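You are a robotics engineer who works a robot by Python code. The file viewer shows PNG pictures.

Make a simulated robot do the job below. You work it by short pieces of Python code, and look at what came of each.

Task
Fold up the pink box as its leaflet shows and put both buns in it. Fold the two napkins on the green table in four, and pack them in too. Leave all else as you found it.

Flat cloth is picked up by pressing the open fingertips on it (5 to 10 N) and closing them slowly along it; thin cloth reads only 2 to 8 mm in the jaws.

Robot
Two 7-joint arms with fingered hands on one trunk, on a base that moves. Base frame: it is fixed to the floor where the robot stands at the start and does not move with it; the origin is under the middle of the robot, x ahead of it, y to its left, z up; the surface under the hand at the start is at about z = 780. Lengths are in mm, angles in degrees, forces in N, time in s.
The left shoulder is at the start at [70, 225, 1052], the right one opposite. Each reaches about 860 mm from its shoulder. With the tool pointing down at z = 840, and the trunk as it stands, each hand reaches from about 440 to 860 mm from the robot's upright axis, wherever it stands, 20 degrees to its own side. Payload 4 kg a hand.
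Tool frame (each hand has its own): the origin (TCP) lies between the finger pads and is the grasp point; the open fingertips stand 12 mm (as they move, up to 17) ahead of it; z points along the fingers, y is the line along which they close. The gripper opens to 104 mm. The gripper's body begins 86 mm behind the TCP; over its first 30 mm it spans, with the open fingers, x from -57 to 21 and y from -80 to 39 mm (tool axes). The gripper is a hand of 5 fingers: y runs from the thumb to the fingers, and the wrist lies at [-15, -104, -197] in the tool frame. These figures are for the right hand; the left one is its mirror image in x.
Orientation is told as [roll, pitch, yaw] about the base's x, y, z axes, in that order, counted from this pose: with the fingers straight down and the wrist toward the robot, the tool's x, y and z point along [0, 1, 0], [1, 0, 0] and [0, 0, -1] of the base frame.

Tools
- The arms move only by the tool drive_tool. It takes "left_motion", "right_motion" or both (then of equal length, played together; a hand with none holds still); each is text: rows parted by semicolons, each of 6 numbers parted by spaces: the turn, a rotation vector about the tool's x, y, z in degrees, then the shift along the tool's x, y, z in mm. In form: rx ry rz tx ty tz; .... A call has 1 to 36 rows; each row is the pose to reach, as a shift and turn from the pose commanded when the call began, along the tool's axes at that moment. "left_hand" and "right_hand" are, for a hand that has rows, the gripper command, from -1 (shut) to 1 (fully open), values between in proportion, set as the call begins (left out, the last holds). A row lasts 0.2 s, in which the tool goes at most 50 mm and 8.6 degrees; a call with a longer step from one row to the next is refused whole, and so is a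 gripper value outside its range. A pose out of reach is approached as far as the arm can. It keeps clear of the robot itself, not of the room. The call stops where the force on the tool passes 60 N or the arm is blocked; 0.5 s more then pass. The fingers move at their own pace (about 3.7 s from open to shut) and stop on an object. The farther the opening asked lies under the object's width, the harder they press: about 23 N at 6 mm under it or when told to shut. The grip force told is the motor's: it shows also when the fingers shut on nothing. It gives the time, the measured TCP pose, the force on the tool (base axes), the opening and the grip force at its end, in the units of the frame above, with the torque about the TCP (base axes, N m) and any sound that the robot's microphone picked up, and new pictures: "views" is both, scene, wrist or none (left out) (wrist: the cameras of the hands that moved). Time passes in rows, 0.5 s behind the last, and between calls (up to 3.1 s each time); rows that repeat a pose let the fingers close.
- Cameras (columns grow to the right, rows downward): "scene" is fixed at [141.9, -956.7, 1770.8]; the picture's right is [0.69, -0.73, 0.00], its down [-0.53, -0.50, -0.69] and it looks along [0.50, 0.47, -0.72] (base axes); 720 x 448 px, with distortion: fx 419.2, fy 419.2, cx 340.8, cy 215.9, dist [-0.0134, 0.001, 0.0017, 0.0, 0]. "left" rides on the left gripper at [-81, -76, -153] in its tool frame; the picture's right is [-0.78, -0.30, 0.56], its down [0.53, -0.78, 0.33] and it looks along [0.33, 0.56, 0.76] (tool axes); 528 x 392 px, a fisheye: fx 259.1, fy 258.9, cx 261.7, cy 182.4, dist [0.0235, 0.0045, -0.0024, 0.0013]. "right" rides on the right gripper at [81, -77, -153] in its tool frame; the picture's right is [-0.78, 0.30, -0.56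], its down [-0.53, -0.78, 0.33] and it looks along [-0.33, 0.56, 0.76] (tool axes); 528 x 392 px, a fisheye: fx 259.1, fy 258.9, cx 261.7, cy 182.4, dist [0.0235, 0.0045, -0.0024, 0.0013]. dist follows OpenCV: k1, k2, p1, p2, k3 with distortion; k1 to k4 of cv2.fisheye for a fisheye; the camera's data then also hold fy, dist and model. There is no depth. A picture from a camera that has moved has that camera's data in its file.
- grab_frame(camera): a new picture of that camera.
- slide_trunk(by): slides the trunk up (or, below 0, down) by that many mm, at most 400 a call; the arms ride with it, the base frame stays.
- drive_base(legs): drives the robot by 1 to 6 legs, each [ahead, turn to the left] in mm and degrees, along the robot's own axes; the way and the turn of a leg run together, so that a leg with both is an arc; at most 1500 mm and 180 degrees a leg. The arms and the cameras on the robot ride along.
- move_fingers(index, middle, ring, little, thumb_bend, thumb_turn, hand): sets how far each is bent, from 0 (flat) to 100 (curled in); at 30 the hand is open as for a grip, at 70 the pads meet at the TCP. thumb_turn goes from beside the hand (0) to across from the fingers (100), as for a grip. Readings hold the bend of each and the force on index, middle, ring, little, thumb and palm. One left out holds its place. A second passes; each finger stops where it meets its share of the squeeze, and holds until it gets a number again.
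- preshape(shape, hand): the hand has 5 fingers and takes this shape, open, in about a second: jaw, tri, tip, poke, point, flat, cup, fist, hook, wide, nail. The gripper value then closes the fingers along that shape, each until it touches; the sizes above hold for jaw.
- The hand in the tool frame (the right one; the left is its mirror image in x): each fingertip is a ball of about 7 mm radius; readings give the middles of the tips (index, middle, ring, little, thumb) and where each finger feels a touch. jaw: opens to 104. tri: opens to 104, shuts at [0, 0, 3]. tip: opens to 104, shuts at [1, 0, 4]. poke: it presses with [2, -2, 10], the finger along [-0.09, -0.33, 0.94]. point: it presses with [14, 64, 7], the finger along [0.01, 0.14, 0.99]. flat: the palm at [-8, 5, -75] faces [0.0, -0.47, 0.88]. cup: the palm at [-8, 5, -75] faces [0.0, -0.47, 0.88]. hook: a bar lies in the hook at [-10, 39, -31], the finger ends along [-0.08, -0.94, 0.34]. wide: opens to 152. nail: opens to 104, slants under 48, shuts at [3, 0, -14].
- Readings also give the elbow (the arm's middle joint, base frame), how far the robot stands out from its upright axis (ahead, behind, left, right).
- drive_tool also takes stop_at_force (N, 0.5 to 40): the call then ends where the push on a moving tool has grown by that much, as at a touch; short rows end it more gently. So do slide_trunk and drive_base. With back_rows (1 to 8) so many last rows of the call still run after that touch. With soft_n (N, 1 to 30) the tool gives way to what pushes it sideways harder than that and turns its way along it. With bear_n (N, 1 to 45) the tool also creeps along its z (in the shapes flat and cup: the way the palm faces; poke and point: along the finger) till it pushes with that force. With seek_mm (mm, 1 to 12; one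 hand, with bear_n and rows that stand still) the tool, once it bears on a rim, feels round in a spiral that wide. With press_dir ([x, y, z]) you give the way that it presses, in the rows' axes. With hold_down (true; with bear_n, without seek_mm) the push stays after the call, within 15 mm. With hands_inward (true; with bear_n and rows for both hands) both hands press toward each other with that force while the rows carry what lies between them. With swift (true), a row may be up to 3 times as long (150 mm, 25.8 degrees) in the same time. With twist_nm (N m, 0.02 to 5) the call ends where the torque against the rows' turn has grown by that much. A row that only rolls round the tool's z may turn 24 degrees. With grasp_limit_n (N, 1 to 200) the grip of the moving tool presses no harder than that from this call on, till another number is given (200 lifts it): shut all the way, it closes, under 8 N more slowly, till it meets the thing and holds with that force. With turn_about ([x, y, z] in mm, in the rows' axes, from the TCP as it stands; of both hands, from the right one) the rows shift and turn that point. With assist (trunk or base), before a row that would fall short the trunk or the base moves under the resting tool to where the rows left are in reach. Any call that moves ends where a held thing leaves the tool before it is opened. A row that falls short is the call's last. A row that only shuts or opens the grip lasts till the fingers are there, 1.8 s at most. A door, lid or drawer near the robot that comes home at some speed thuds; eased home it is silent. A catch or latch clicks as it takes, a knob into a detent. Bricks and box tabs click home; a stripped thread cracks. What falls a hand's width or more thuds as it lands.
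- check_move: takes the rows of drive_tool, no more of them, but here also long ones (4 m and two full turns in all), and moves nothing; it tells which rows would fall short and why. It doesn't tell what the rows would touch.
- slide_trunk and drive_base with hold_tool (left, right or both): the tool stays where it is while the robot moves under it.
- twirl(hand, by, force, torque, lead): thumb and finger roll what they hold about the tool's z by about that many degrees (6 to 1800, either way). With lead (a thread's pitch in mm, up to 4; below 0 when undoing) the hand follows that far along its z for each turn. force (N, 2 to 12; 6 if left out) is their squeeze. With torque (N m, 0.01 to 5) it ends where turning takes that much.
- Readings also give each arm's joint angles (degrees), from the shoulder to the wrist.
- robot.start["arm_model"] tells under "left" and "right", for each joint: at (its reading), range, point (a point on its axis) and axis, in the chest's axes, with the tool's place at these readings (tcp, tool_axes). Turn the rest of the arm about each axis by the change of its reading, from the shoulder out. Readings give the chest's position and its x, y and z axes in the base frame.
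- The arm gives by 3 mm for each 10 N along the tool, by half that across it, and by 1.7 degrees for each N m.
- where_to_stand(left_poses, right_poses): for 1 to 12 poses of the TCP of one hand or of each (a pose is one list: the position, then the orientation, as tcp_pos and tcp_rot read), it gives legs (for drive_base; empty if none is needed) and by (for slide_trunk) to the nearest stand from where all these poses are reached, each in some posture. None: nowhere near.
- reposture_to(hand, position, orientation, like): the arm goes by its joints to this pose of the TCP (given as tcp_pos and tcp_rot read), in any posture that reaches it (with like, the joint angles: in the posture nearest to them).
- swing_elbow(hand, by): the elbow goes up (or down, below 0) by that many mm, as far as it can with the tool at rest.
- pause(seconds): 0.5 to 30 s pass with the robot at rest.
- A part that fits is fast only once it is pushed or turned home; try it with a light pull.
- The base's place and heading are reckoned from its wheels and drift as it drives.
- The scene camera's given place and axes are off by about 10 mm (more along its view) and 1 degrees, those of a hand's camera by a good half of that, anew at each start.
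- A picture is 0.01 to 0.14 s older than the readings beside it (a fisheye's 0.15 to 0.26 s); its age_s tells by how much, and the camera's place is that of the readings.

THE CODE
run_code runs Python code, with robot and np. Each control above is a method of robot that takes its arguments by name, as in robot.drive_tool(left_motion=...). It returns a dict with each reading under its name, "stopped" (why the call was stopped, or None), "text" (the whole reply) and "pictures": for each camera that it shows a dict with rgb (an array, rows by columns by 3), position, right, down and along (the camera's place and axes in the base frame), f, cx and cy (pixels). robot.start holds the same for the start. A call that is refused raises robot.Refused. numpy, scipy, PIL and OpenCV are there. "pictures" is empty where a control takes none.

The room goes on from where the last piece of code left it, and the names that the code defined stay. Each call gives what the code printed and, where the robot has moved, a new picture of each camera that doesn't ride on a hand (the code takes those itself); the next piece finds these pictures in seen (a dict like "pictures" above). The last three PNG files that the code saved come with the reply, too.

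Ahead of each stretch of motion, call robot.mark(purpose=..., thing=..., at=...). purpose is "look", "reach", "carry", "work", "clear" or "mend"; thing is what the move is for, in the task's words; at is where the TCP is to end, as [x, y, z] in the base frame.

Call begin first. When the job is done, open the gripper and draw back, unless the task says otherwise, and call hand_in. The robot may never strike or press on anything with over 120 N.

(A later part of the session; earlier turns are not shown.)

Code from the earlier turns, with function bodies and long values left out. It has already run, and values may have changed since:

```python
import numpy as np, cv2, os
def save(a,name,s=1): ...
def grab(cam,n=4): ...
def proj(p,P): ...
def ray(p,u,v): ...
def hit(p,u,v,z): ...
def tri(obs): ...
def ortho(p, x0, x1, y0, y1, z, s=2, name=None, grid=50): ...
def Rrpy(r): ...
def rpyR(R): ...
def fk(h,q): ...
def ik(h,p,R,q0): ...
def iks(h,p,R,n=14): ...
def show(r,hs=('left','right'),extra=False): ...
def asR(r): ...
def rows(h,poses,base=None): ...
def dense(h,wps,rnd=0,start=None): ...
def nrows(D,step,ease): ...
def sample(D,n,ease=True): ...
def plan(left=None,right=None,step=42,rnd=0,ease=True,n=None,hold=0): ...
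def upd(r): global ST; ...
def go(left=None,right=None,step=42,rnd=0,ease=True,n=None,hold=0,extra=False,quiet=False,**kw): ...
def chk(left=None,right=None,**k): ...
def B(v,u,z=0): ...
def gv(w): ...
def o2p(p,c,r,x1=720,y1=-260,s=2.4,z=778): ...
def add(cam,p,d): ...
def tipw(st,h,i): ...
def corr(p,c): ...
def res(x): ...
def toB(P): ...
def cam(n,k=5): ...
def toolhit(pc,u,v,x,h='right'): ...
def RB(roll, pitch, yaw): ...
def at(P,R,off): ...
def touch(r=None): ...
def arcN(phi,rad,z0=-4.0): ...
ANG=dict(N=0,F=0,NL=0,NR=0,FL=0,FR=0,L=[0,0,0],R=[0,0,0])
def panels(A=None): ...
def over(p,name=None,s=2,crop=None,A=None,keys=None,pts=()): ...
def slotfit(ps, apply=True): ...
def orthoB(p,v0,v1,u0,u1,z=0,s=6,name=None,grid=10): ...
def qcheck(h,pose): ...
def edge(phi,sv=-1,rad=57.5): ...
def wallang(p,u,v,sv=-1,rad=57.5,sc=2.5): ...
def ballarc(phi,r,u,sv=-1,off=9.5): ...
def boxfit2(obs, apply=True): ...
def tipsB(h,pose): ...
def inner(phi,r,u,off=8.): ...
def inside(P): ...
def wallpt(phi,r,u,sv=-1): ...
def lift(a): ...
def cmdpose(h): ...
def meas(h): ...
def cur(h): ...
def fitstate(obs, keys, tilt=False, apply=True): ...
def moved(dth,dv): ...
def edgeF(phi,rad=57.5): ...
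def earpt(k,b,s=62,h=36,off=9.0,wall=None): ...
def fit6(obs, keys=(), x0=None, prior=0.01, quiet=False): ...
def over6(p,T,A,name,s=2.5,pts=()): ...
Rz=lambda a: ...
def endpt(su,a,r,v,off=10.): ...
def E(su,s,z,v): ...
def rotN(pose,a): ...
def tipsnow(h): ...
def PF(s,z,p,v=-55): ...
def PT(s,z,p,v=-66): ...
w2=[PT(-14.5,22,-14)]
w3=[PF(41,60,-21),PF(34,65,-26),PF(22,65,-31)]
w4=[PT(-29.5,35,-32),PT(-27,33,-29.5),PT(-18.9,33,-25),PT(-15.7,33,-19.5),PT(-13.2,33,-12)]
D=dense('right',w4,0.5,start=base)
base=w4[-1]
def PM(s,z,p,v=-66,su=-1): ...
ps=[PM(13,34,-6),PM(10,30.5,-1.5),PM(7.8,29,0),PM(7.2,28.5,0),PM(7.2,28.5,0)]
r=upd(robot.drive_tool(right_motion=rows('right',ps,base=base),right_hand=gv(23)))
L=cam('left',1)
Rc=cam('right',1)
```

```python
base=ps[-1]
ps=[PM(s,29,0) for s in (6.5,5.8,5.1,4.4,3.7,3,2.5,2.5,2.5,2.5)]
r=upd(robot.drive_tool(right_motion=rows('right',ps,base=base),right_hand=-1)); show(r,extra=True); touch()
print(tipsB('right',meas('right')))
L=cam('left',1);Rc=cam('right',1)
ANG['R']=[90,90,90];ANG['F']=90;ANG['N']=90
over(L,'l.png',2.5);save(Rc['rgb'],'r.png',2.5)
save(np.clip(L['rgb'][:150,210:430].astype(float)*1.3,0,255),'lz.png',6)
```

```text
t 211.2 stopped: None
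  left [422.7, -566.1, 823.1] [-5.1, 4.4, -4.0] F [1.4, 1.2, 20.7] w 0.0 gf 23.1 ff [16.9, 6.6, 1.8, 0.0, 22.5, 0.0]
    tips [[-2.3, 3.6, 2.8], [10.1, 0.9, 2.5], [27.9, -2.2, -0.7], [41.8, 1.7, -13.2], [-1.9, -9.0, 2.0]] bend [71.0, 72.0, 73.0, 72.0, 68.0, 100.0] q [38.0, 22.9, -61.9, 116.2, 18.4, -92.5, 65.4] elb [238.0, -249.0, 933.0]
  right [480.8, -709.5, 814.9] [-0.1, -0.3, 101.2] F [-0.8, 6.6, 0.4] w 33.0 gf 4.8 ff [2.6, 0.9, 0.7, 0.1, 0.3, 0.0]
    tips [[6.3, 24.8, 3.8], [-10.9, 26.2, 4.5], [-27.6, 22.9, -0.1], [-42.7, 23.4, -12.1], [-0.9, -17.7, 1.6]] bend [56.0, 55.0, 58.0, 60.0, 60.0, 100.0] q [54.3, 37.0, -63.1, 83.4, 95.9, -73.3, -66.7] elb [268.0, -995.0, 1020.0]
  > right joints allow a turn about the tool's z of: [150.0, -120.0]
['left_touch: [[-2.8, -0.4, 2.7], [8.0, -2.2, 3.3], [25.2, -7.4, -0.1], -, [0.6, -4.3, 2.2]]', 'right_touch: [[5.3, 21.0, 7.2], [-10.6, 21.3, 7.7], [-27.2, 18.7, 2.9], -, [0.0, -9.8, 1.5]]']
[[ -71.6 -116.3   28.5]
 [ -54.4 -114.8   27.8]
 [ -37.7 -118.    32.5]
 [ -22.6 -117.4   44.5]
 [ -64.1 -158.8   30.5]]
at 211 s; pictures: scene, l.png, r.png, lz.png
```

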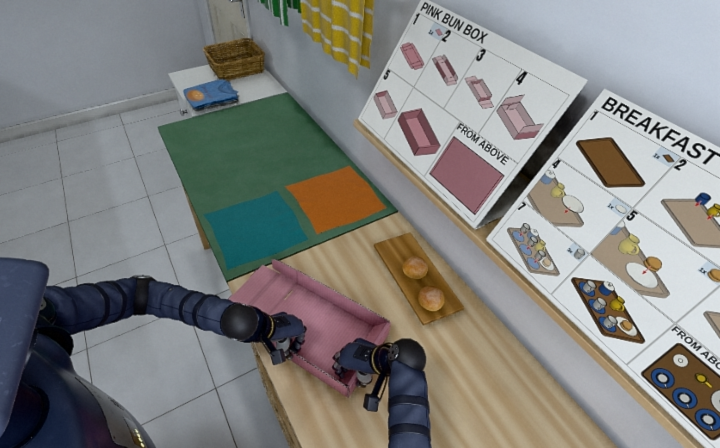

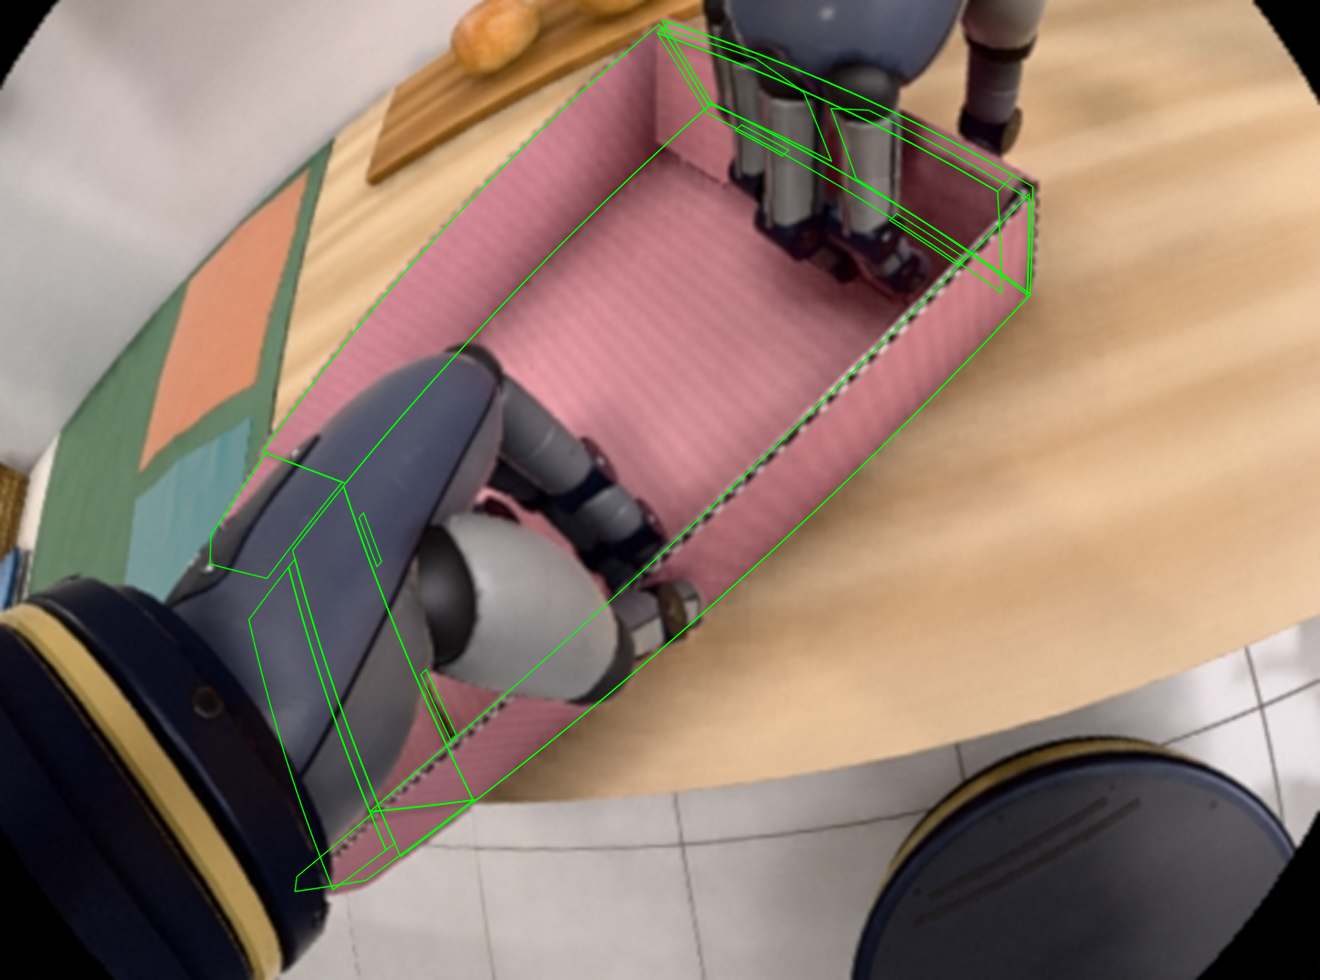

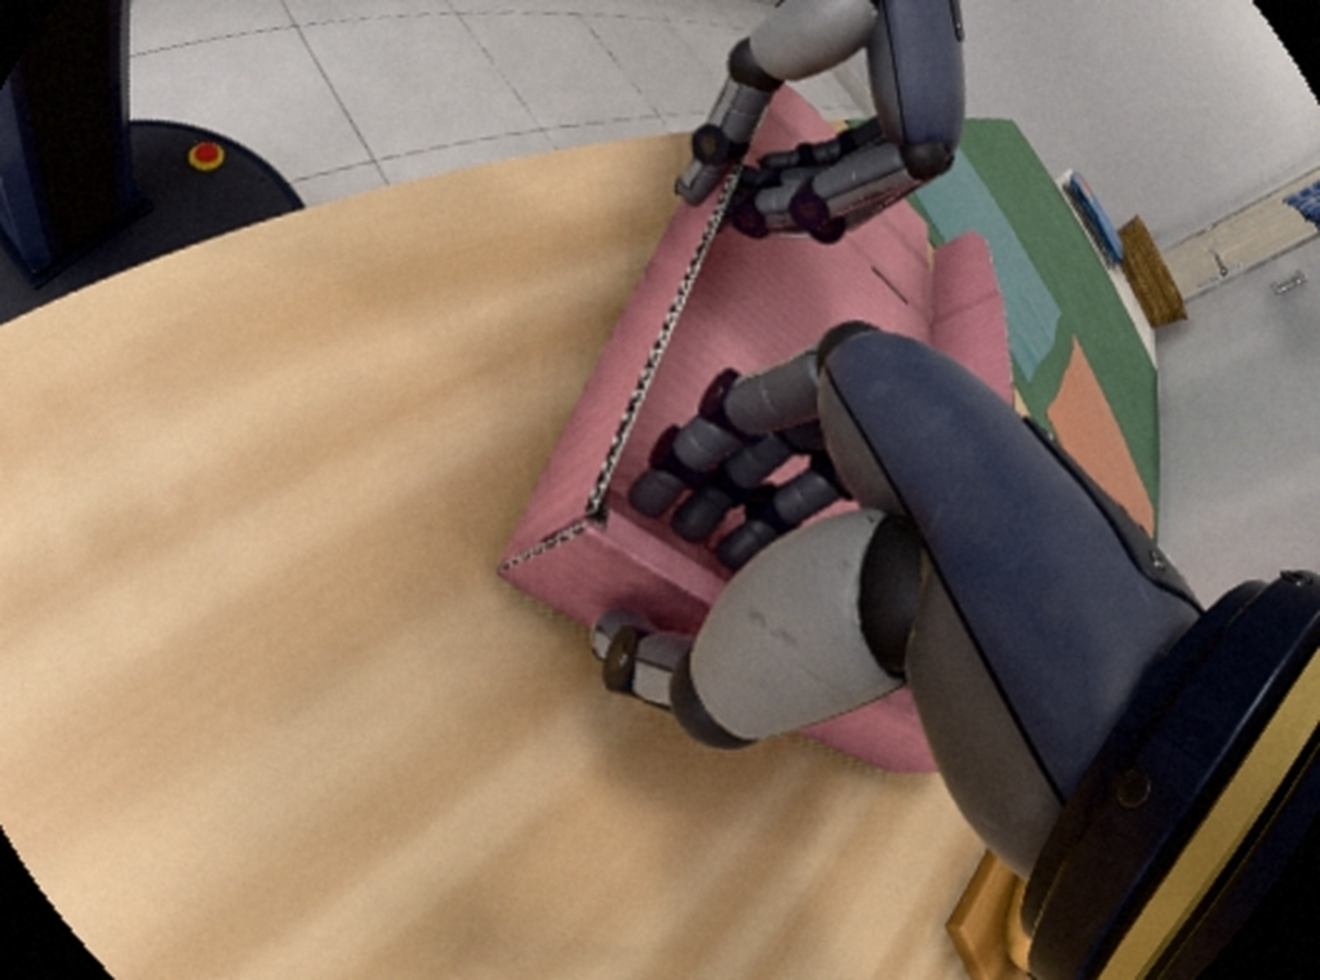

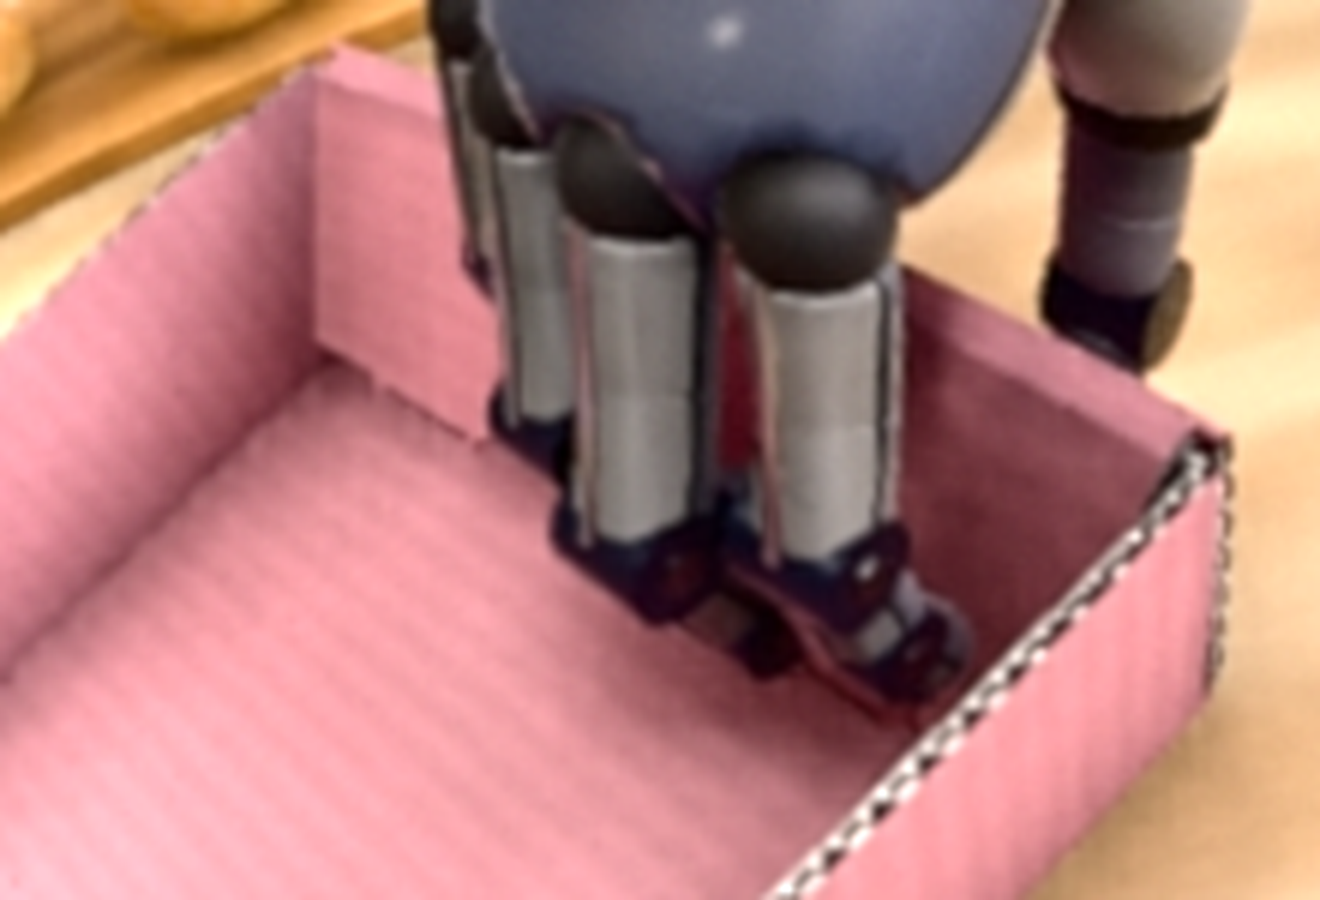

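```python
base=ps[-1]
ps=[PM(2.5,29,0)]*6
r=upd(robot.drive_tool(right_motion=rows('right',ps,base=base),right_hand=-1,grasp_limit_n=200)); show(r,extra=True); touch()
print(tipsB('right',meas('right')))
L=cam('left',1);Rc=cam('right',1)
over(L,'l.png',2.5);save(Rc['rgb'],'r.png',2.5)
save(np.clip(L['rgb'][:150,210:430].astype(float)*1.3,0,255),'lz.png',6)
```

```text
t 212.5 stopped: None
  left [422.7, -566.1, 823.1] [-5.1, 4.4, -4.0] F [1.1, 1.1, 20.9] w 0.0 gf 23.7 ff [16.8, 6.6, 1.8, 0.1, 22.6, 0.0]
    tips [[-2.3, 3.6, 2.8], [10.1, 0.9, 2.5], [27.9, -2.2, -0.7], [41.8, 1.7, -13.2], [-1.9, -9.0, 2.0]] bend [71.0, 72.0, 73.0, 72.0, 68.0, 100.0] q [38.0, 22.9, -61.9, 116.2, 18.4, -92.5, 65.4] elb [238.0, -249.0, 933.0]
  right [480.7, -710.0, 815.0] [-0.1, -0.2, 101.2] F [-0.1, 6.6, -0.4] w 32.6 gf 5.1 ff [2.7, 1.0, 0.4, 0.0, 0.6, 0.0]
    tips [[6.3, 24.8, 3.8], [-11.1, 24.8, 4.1], [-27.6, 22.9, -0.1], [-43.7, 21.3, -12.3], [-0.4, -16.2, 1.6]] bend [57.0, 56.0, 58.0, 61.0, 60.0, 100.0] q [54.3, 37.1, -63.1, 83.5, 95.9, -73.3, -66.6] elb [267.0, -995.0, 1020.0]
  > right joints allow a turn about the tool's z of: [150.0, -120.0]
['left_touch: [[-4.0, 0.4, 2.8], [8.1, -1.7, 3.0], [24.5, -8.7, -0.3], -, [-0.3, -3.0, 1.1]]', 'right_touch: [[6.1, 20.2, 7.1], [-10.8, 19.0, 6.3], [-26.4, 18.0, 2.4], -, [0.2, -9.5, 2.7]]']
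[[ -71.8 -116.8   28.6]
 [ -54.4 -116.7   28.3]
 [ -37.9 -118.5   32.5]
 [ -21.8 -120.    44.7]
 [ -64.8 -157.8   30.6]]
at 213 s; pictures: scene, l.png, r.png, lz.png
```

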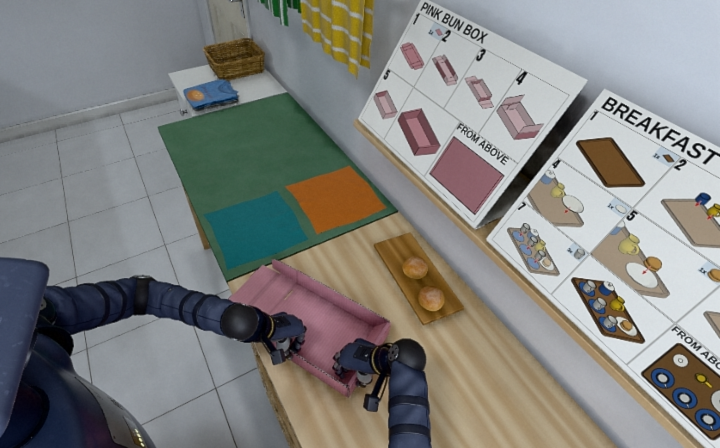

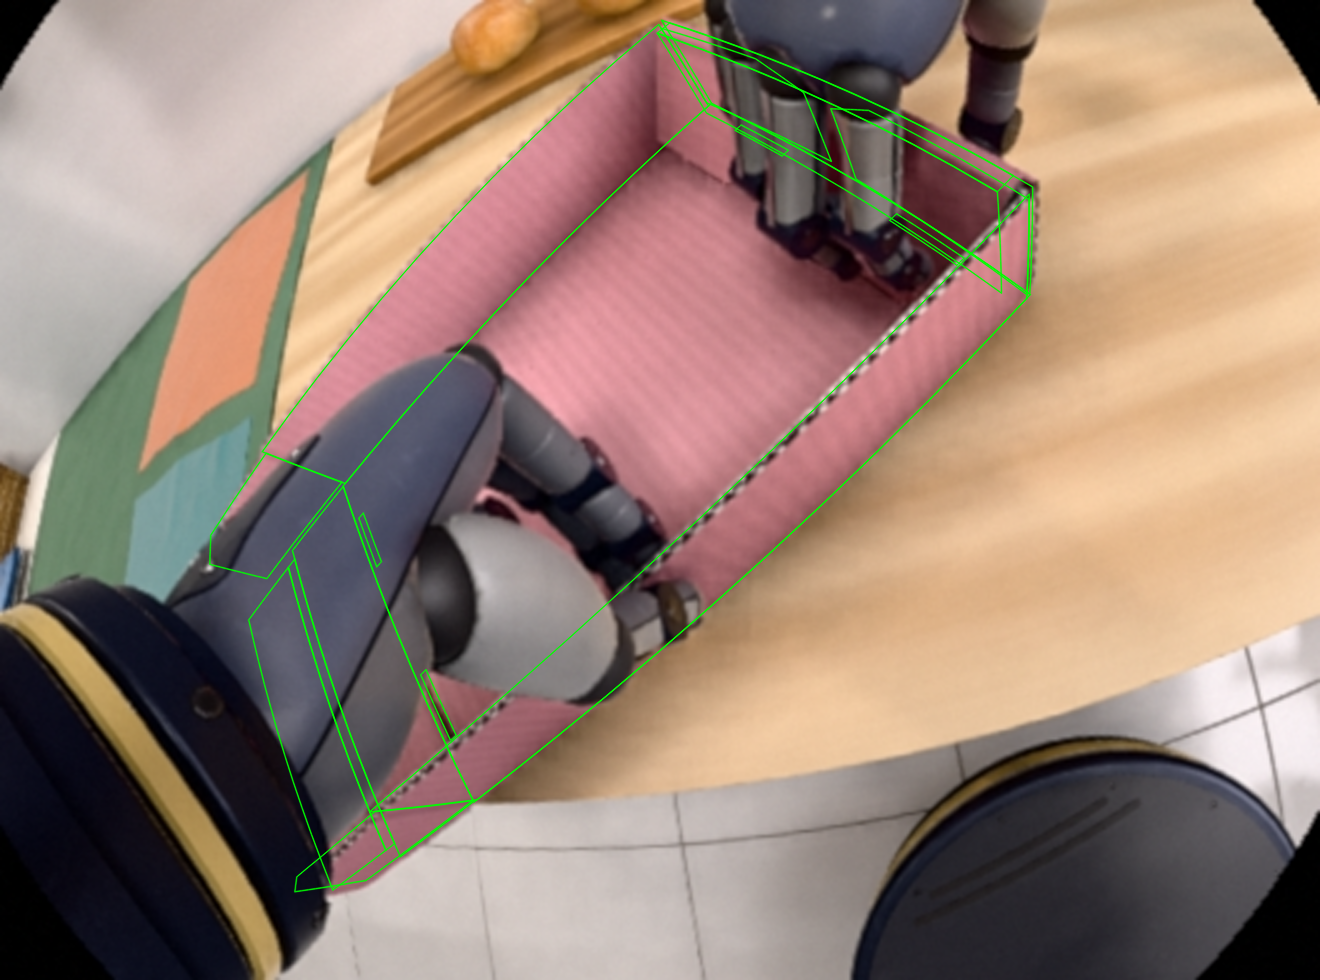

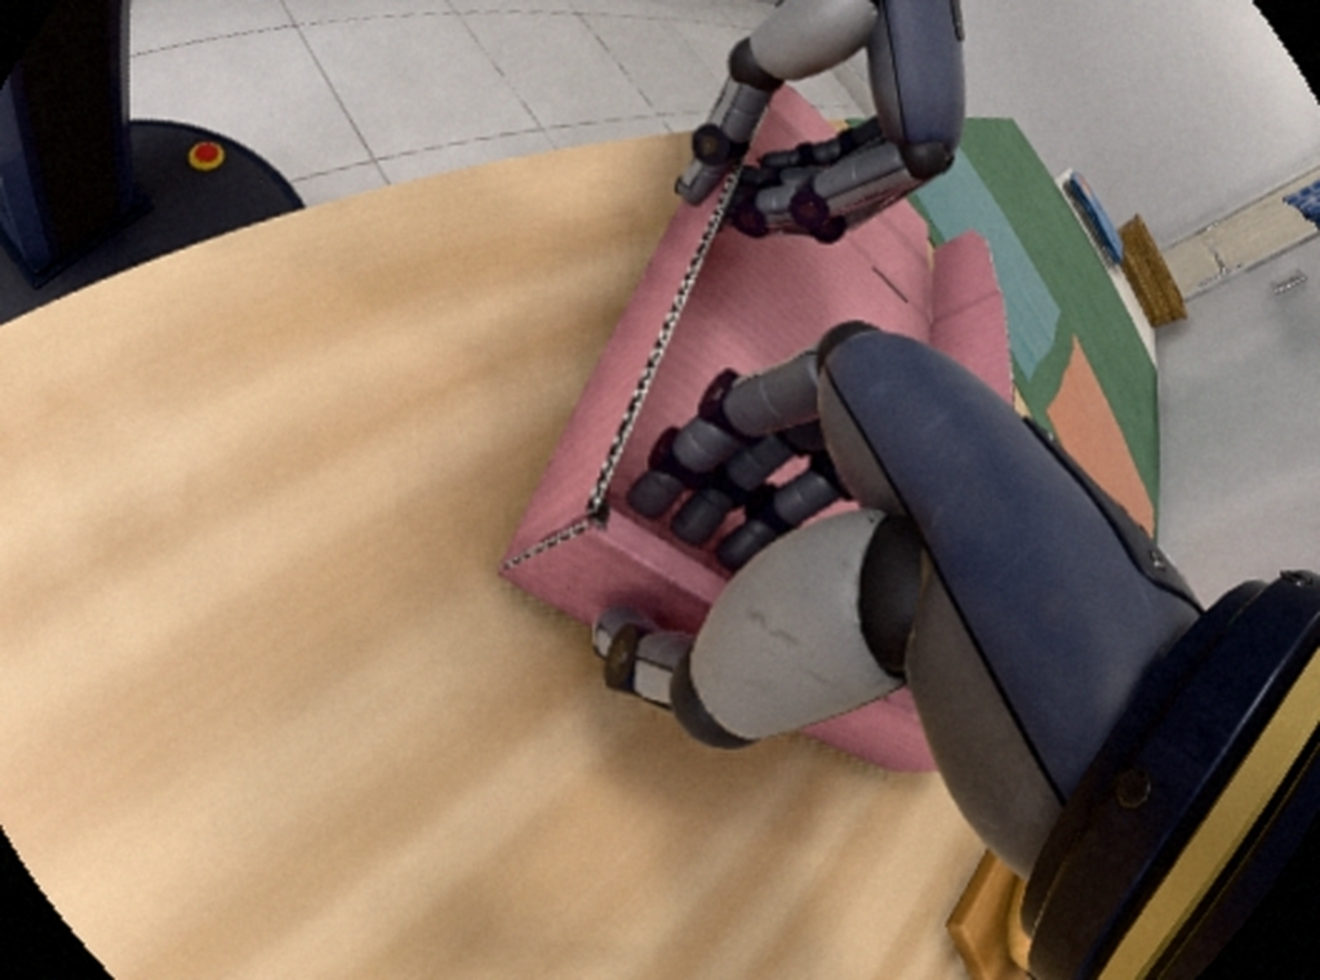

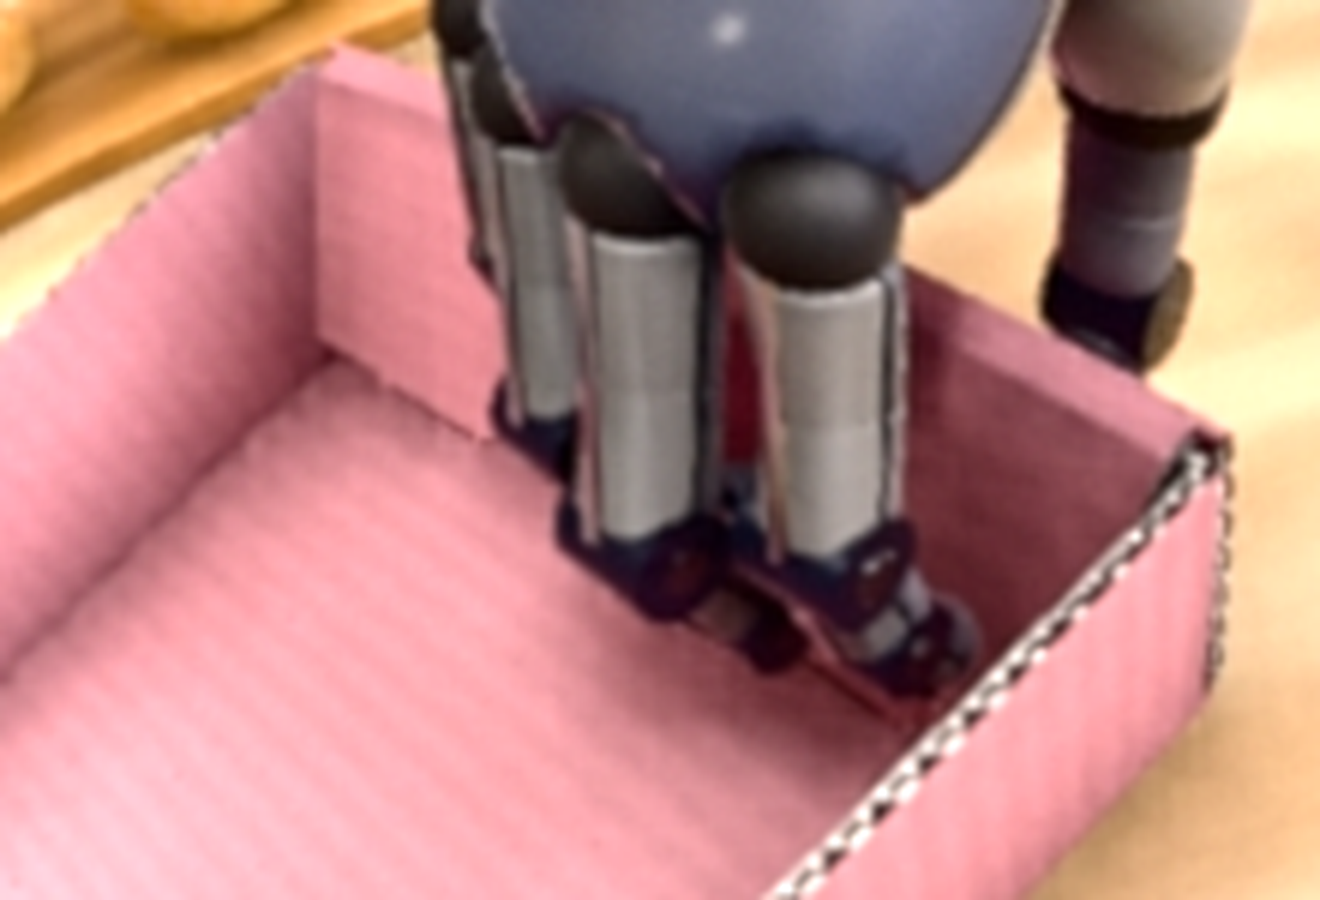

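```python
base=ps[-1]
ps=[PM(s,z,0) for s,z in ((0,28.3),(-3,27.6),(-6,27),(-9,26.5),(-11.5,26),(-13,25.5))]
r=upd(robot.drive_tool(right_motion=rows('right',ps,base=base))); show(r,extra=True); touch()
print(tipsB('right',meas('right')))
L=cam('left',1);Rc=cam('right',1)
over(L,'l.png',2.5);save(Rc['rgb'],'r.png',2.5)
save(np.clip(L['rgb'][:150,210:430].astype(float)*1.3,0,255),'lz.png',6)
```

```text
t 213.9 stopped: stopped in row 3 (right hand): the held thing left the tool; the commanded pose is now the measured one
  left [422.8, -566.5, 823.1] [-5.1, 4.4, -4.0] F [1.9, 0.2, 20.1] w 0.0 gf 22.5 ff [16.8, 6.6, 1.9, 0.0, 22.5, 0.0]
    tips [[-2.3, 3.6, 2.8], [10.1, 0.9, 2.5], [27.9, -2.2, -0.7], [41.8, 1.7, -13.2], [-1.9, -9.0, 2.0]] bend [71.0, 72.0, 73.0, 72.0, 68.0, 100.0] q [38.0, 22.9, -62.0, 116.2, 18.4, -92.4, 65.4] elb [238.0, -249.0, 933.0]
  right [481.5, -715.7, 812.8] [0.0, -0.2, 101.2] F [0.8, 4.4, 0.6] w 28.6 gf 7.2 ff [3.2, 0.8, 0.2, 0.0, 0.1, 0.1]
    tips [[5.7, 22.4, 4.4], [-10.6, 24.2, 4.1], [-27.6, 22.9, -0.1], [-43.7, 21.3, -12.3], [0.9, -14.1, 0.7]] bend [58.0, 57.0, 58.0, 61.0, 62.0, 100.0] q [54.0, 37.4, -62.8, 83.0, 96.1, -73.5, -67.5] elb [266.0, -997.0, 1019.0]
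  > right joints allow a turn about the tool's z of: [150.0, -120.0]
  > stopped in row 3 (right hand): the held thing left the tool; the commanded pose is now the measured one
['left_touch: [[-2.3, 0.2, 3.0], [8.2, -3.0, 3.6], [25.1, -8.0, -0.6], -, [0.2, -4.4, 1.6]]', 'right_touch: [[6.5, 18.5, 6.1], [-10.7, 18.1, 5.5], -, -, -]']
[[ -71.5 -124.9   25.8]
 [ -55.2 -123.    26.1]
 [ -38.2 -124.2   30.3]
 [ -22.  -125.7   42.5]
 [ -66.4 -161.4   29.3]]
at 214 s; pictures: scene, l.png, r.png, lz.png
```

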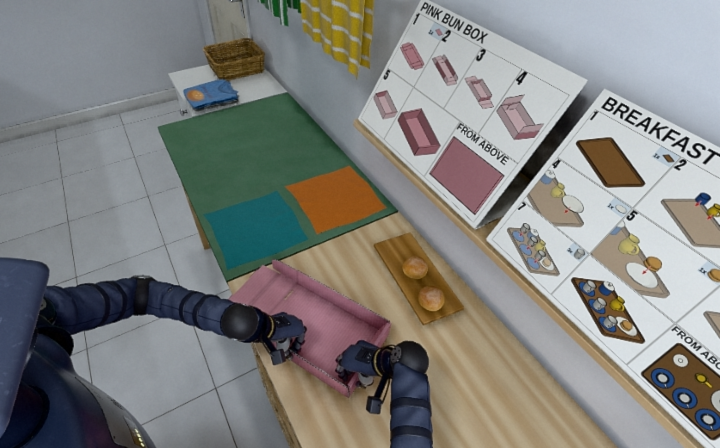

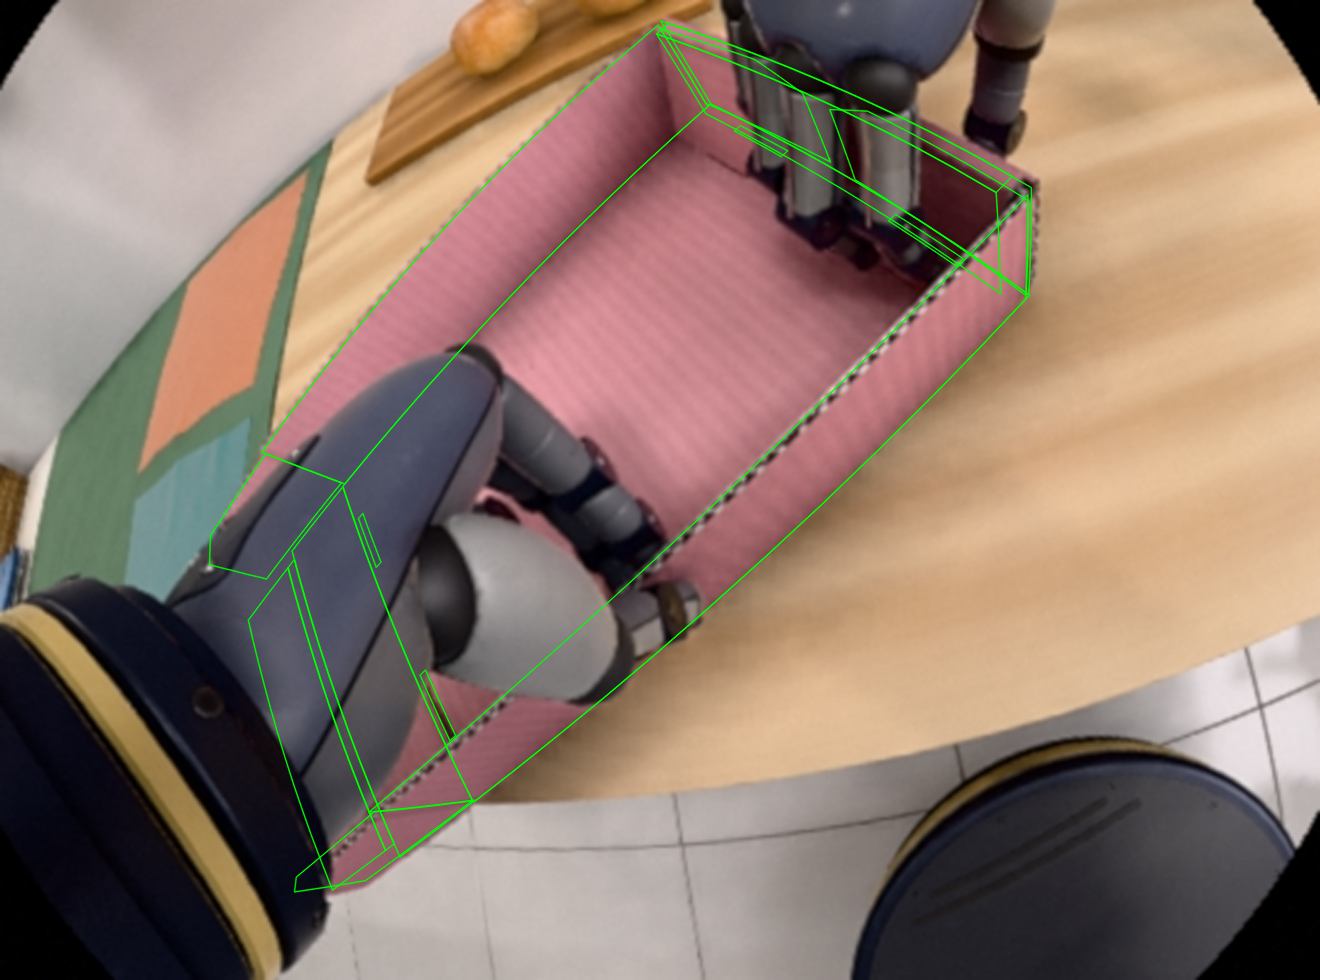

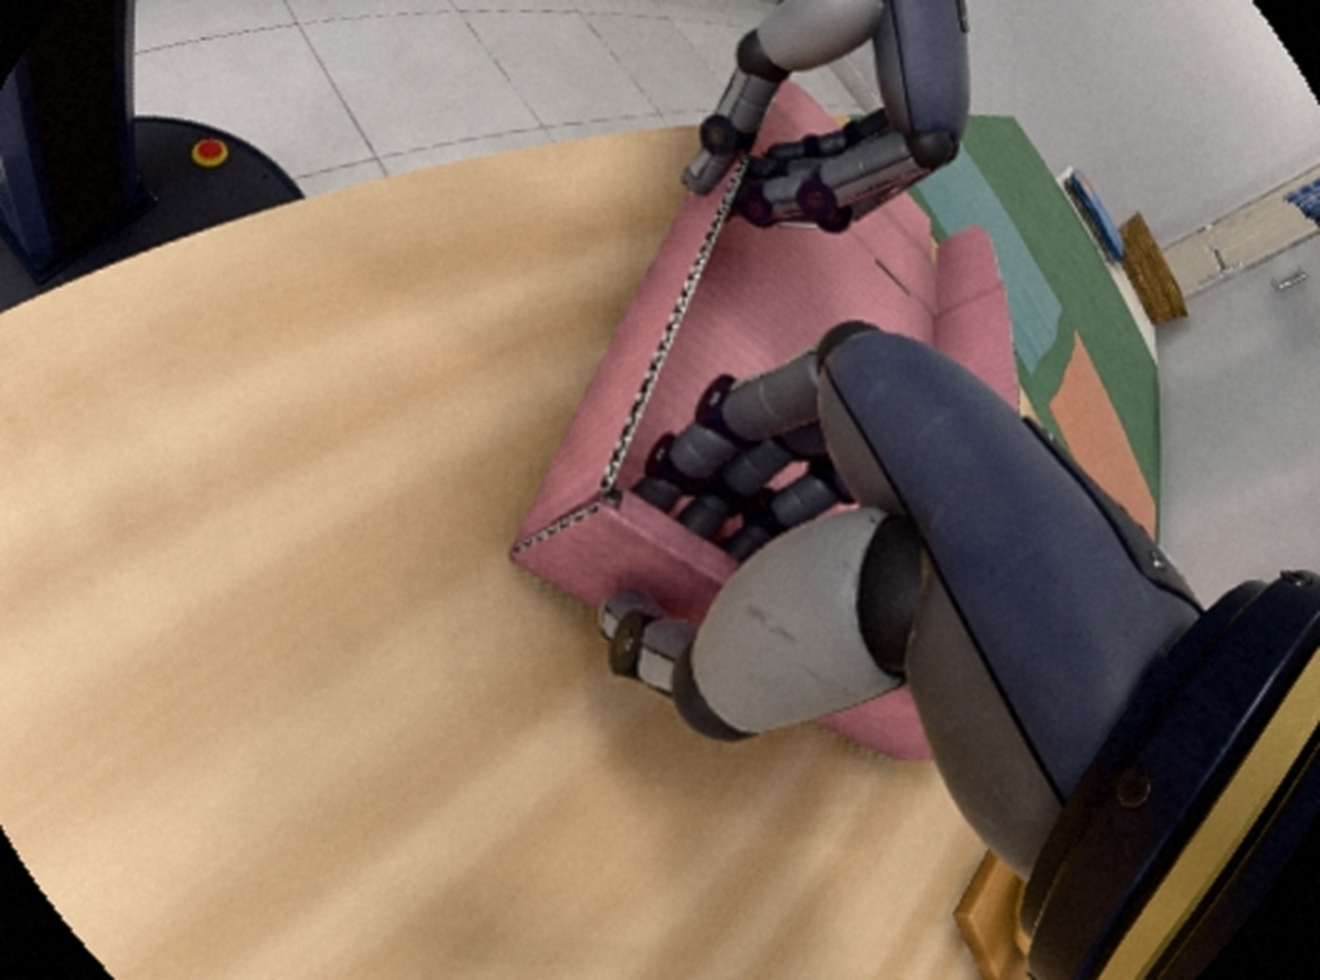

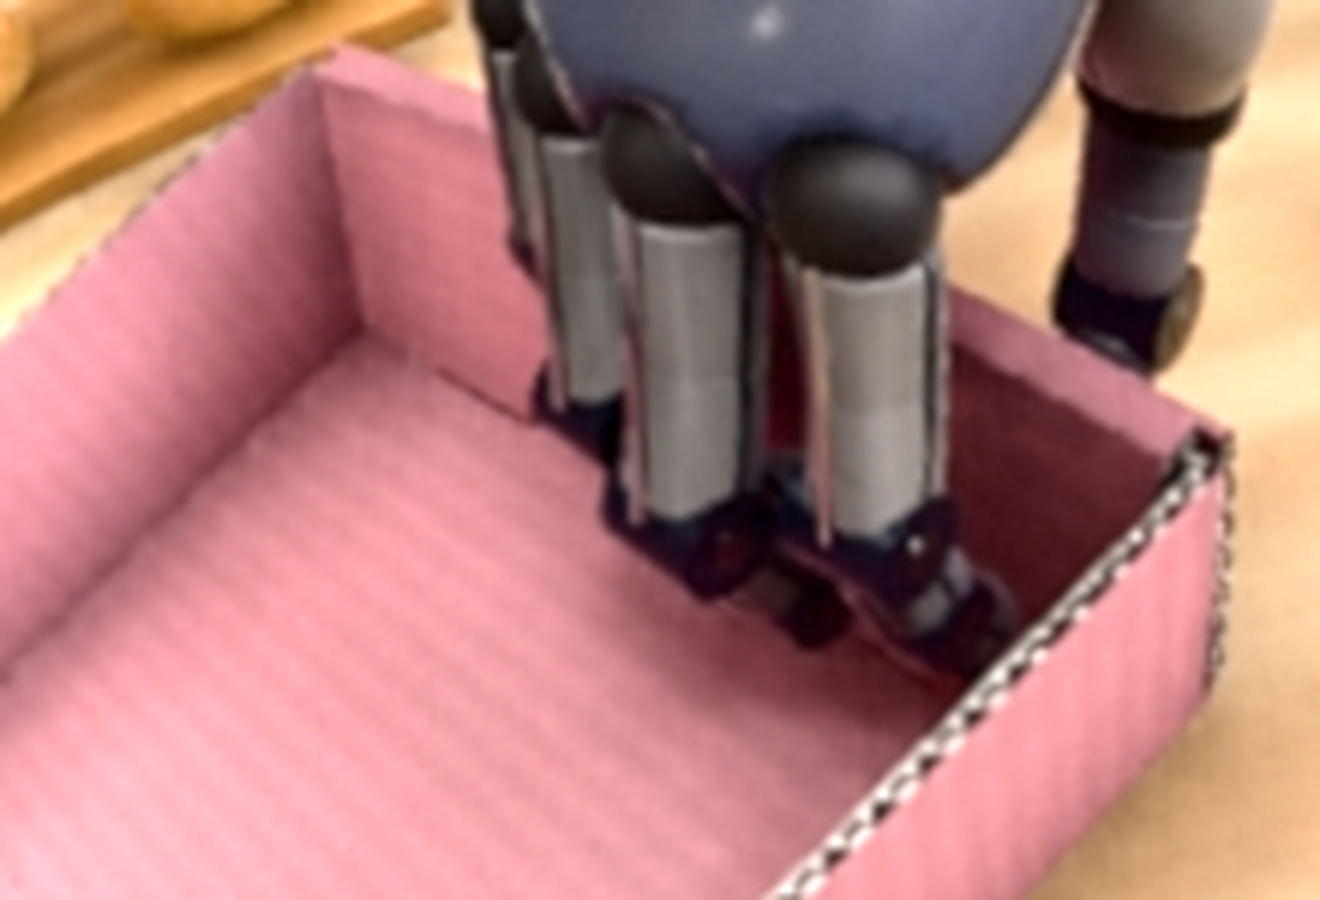

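```python
W=tipsnow('right'); print(np.round([toB(x) for x in W],1))
base=meas('right')
print(toB(base[0]+base[1]@np.array([0,0,3.2])))
# jaw at 32: finger balls at y=+23.3 ; they must end at s=14.5 (plus about 3 mm of give)
ps=[PM(s,z,0) for s,z in ((-2.5,26.6),(-5,26.3),(-7.5,26),(-10,25.7),(-12,25.5),(-13,25))]
r=upd(robot.drive_tool(right_motion=rows('right',ps,base=base),right_hand=gv(32))); show(r,extra=True); touch()
print(tipsB('right',meas('right')))
L=cam('left',1);Rc=cam('right',1)
over(L,'l.png',2.5);save(Rc['rgb'],'r.png',2.5)
save(np.clip(L['rgb'][:150,210:430].astype(float)*1.3,0,255),'lz.png',6)
```

```text
[[ -72.8 -129.    26.3]
 [ -55.1 -127.2   27.3]
 [ -39.1 -128.2   29.3]
 [ -24.1 -130.1   42.3]
 [ -66.8 -161.6   29.3]]
[ -65.58661229 -147.30811644   26.88697635]
t 216.1 stopped: None
  left [422.6, -568.2, 823.1] [-5.3, 4.3, -4.2] F [3.0, -5.7, 20.4] w 0.0 gf 22.9 ff [16.4, 6.7, 2.1, 0.0, 21.6, 0.0]
    tips [[-2.3, 3.6, 2.8], [10.2, 1.8, 2.0], [27.9, -2.2, -0.7], [41.8, 1.7, -13.2], [-1.9, -8.8, 1.7]] bend [71.0, 72.0, 73.0, 72.0, 69.0, 100.0] q [38.0, 22.7, -62.0, 116.1, 18.3, -92.3, 65.5] elb [239.0, -250.0, 933.0]
  right [482.1, -724.2, 812.8] [0.1, -0.7, 101.4] F [-2.5, 14.9, 1.9] w 33.3 gf 0.0 ff [5.4, 3.8, 3.2, 0.3, 0.0, 0.0]
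    tips [[7.9, 27.2, 5.1], [-11.8, 27.0, 3.6], [-27.1, 26.0, 0.5], [-41.8, 21.6, -12.2], [0.4, -13.0, 0.5]] bend [54.0, 55.0, 56.0, 61.0, 61.0, 100.0] q [53.7, 38.2, -62.2, 82.4, 97.1, -74.1, -69.1] elb [263.0, -1001.0, 1020.0]
  > right joints allow a turn about the tool's z of: [150.0, -120.0]
['left_touch: [[-3.9, 0.1, 3.0], [7.1, -1.7, 2.4], [25.4, -8.7, -0.4], -, [-1.7, -3.6, 2.4]]', 'right_touch: [[7.5, 23.3, 5.9], [-12.5, 22.1, 5.0], [-26.7, 20.7, 2.6], -, -]']
[[ -74.8 -128.6   25.3]
 [ -55.1 -128.6   26.8]
 [ -39.8 -129.5   29.9]
 [ -25.  -133.9   42.5]
 [ -66.8 -168.8   29.4]]
at 216 s; pictures: scene, l.png, r.png, lz.png
```

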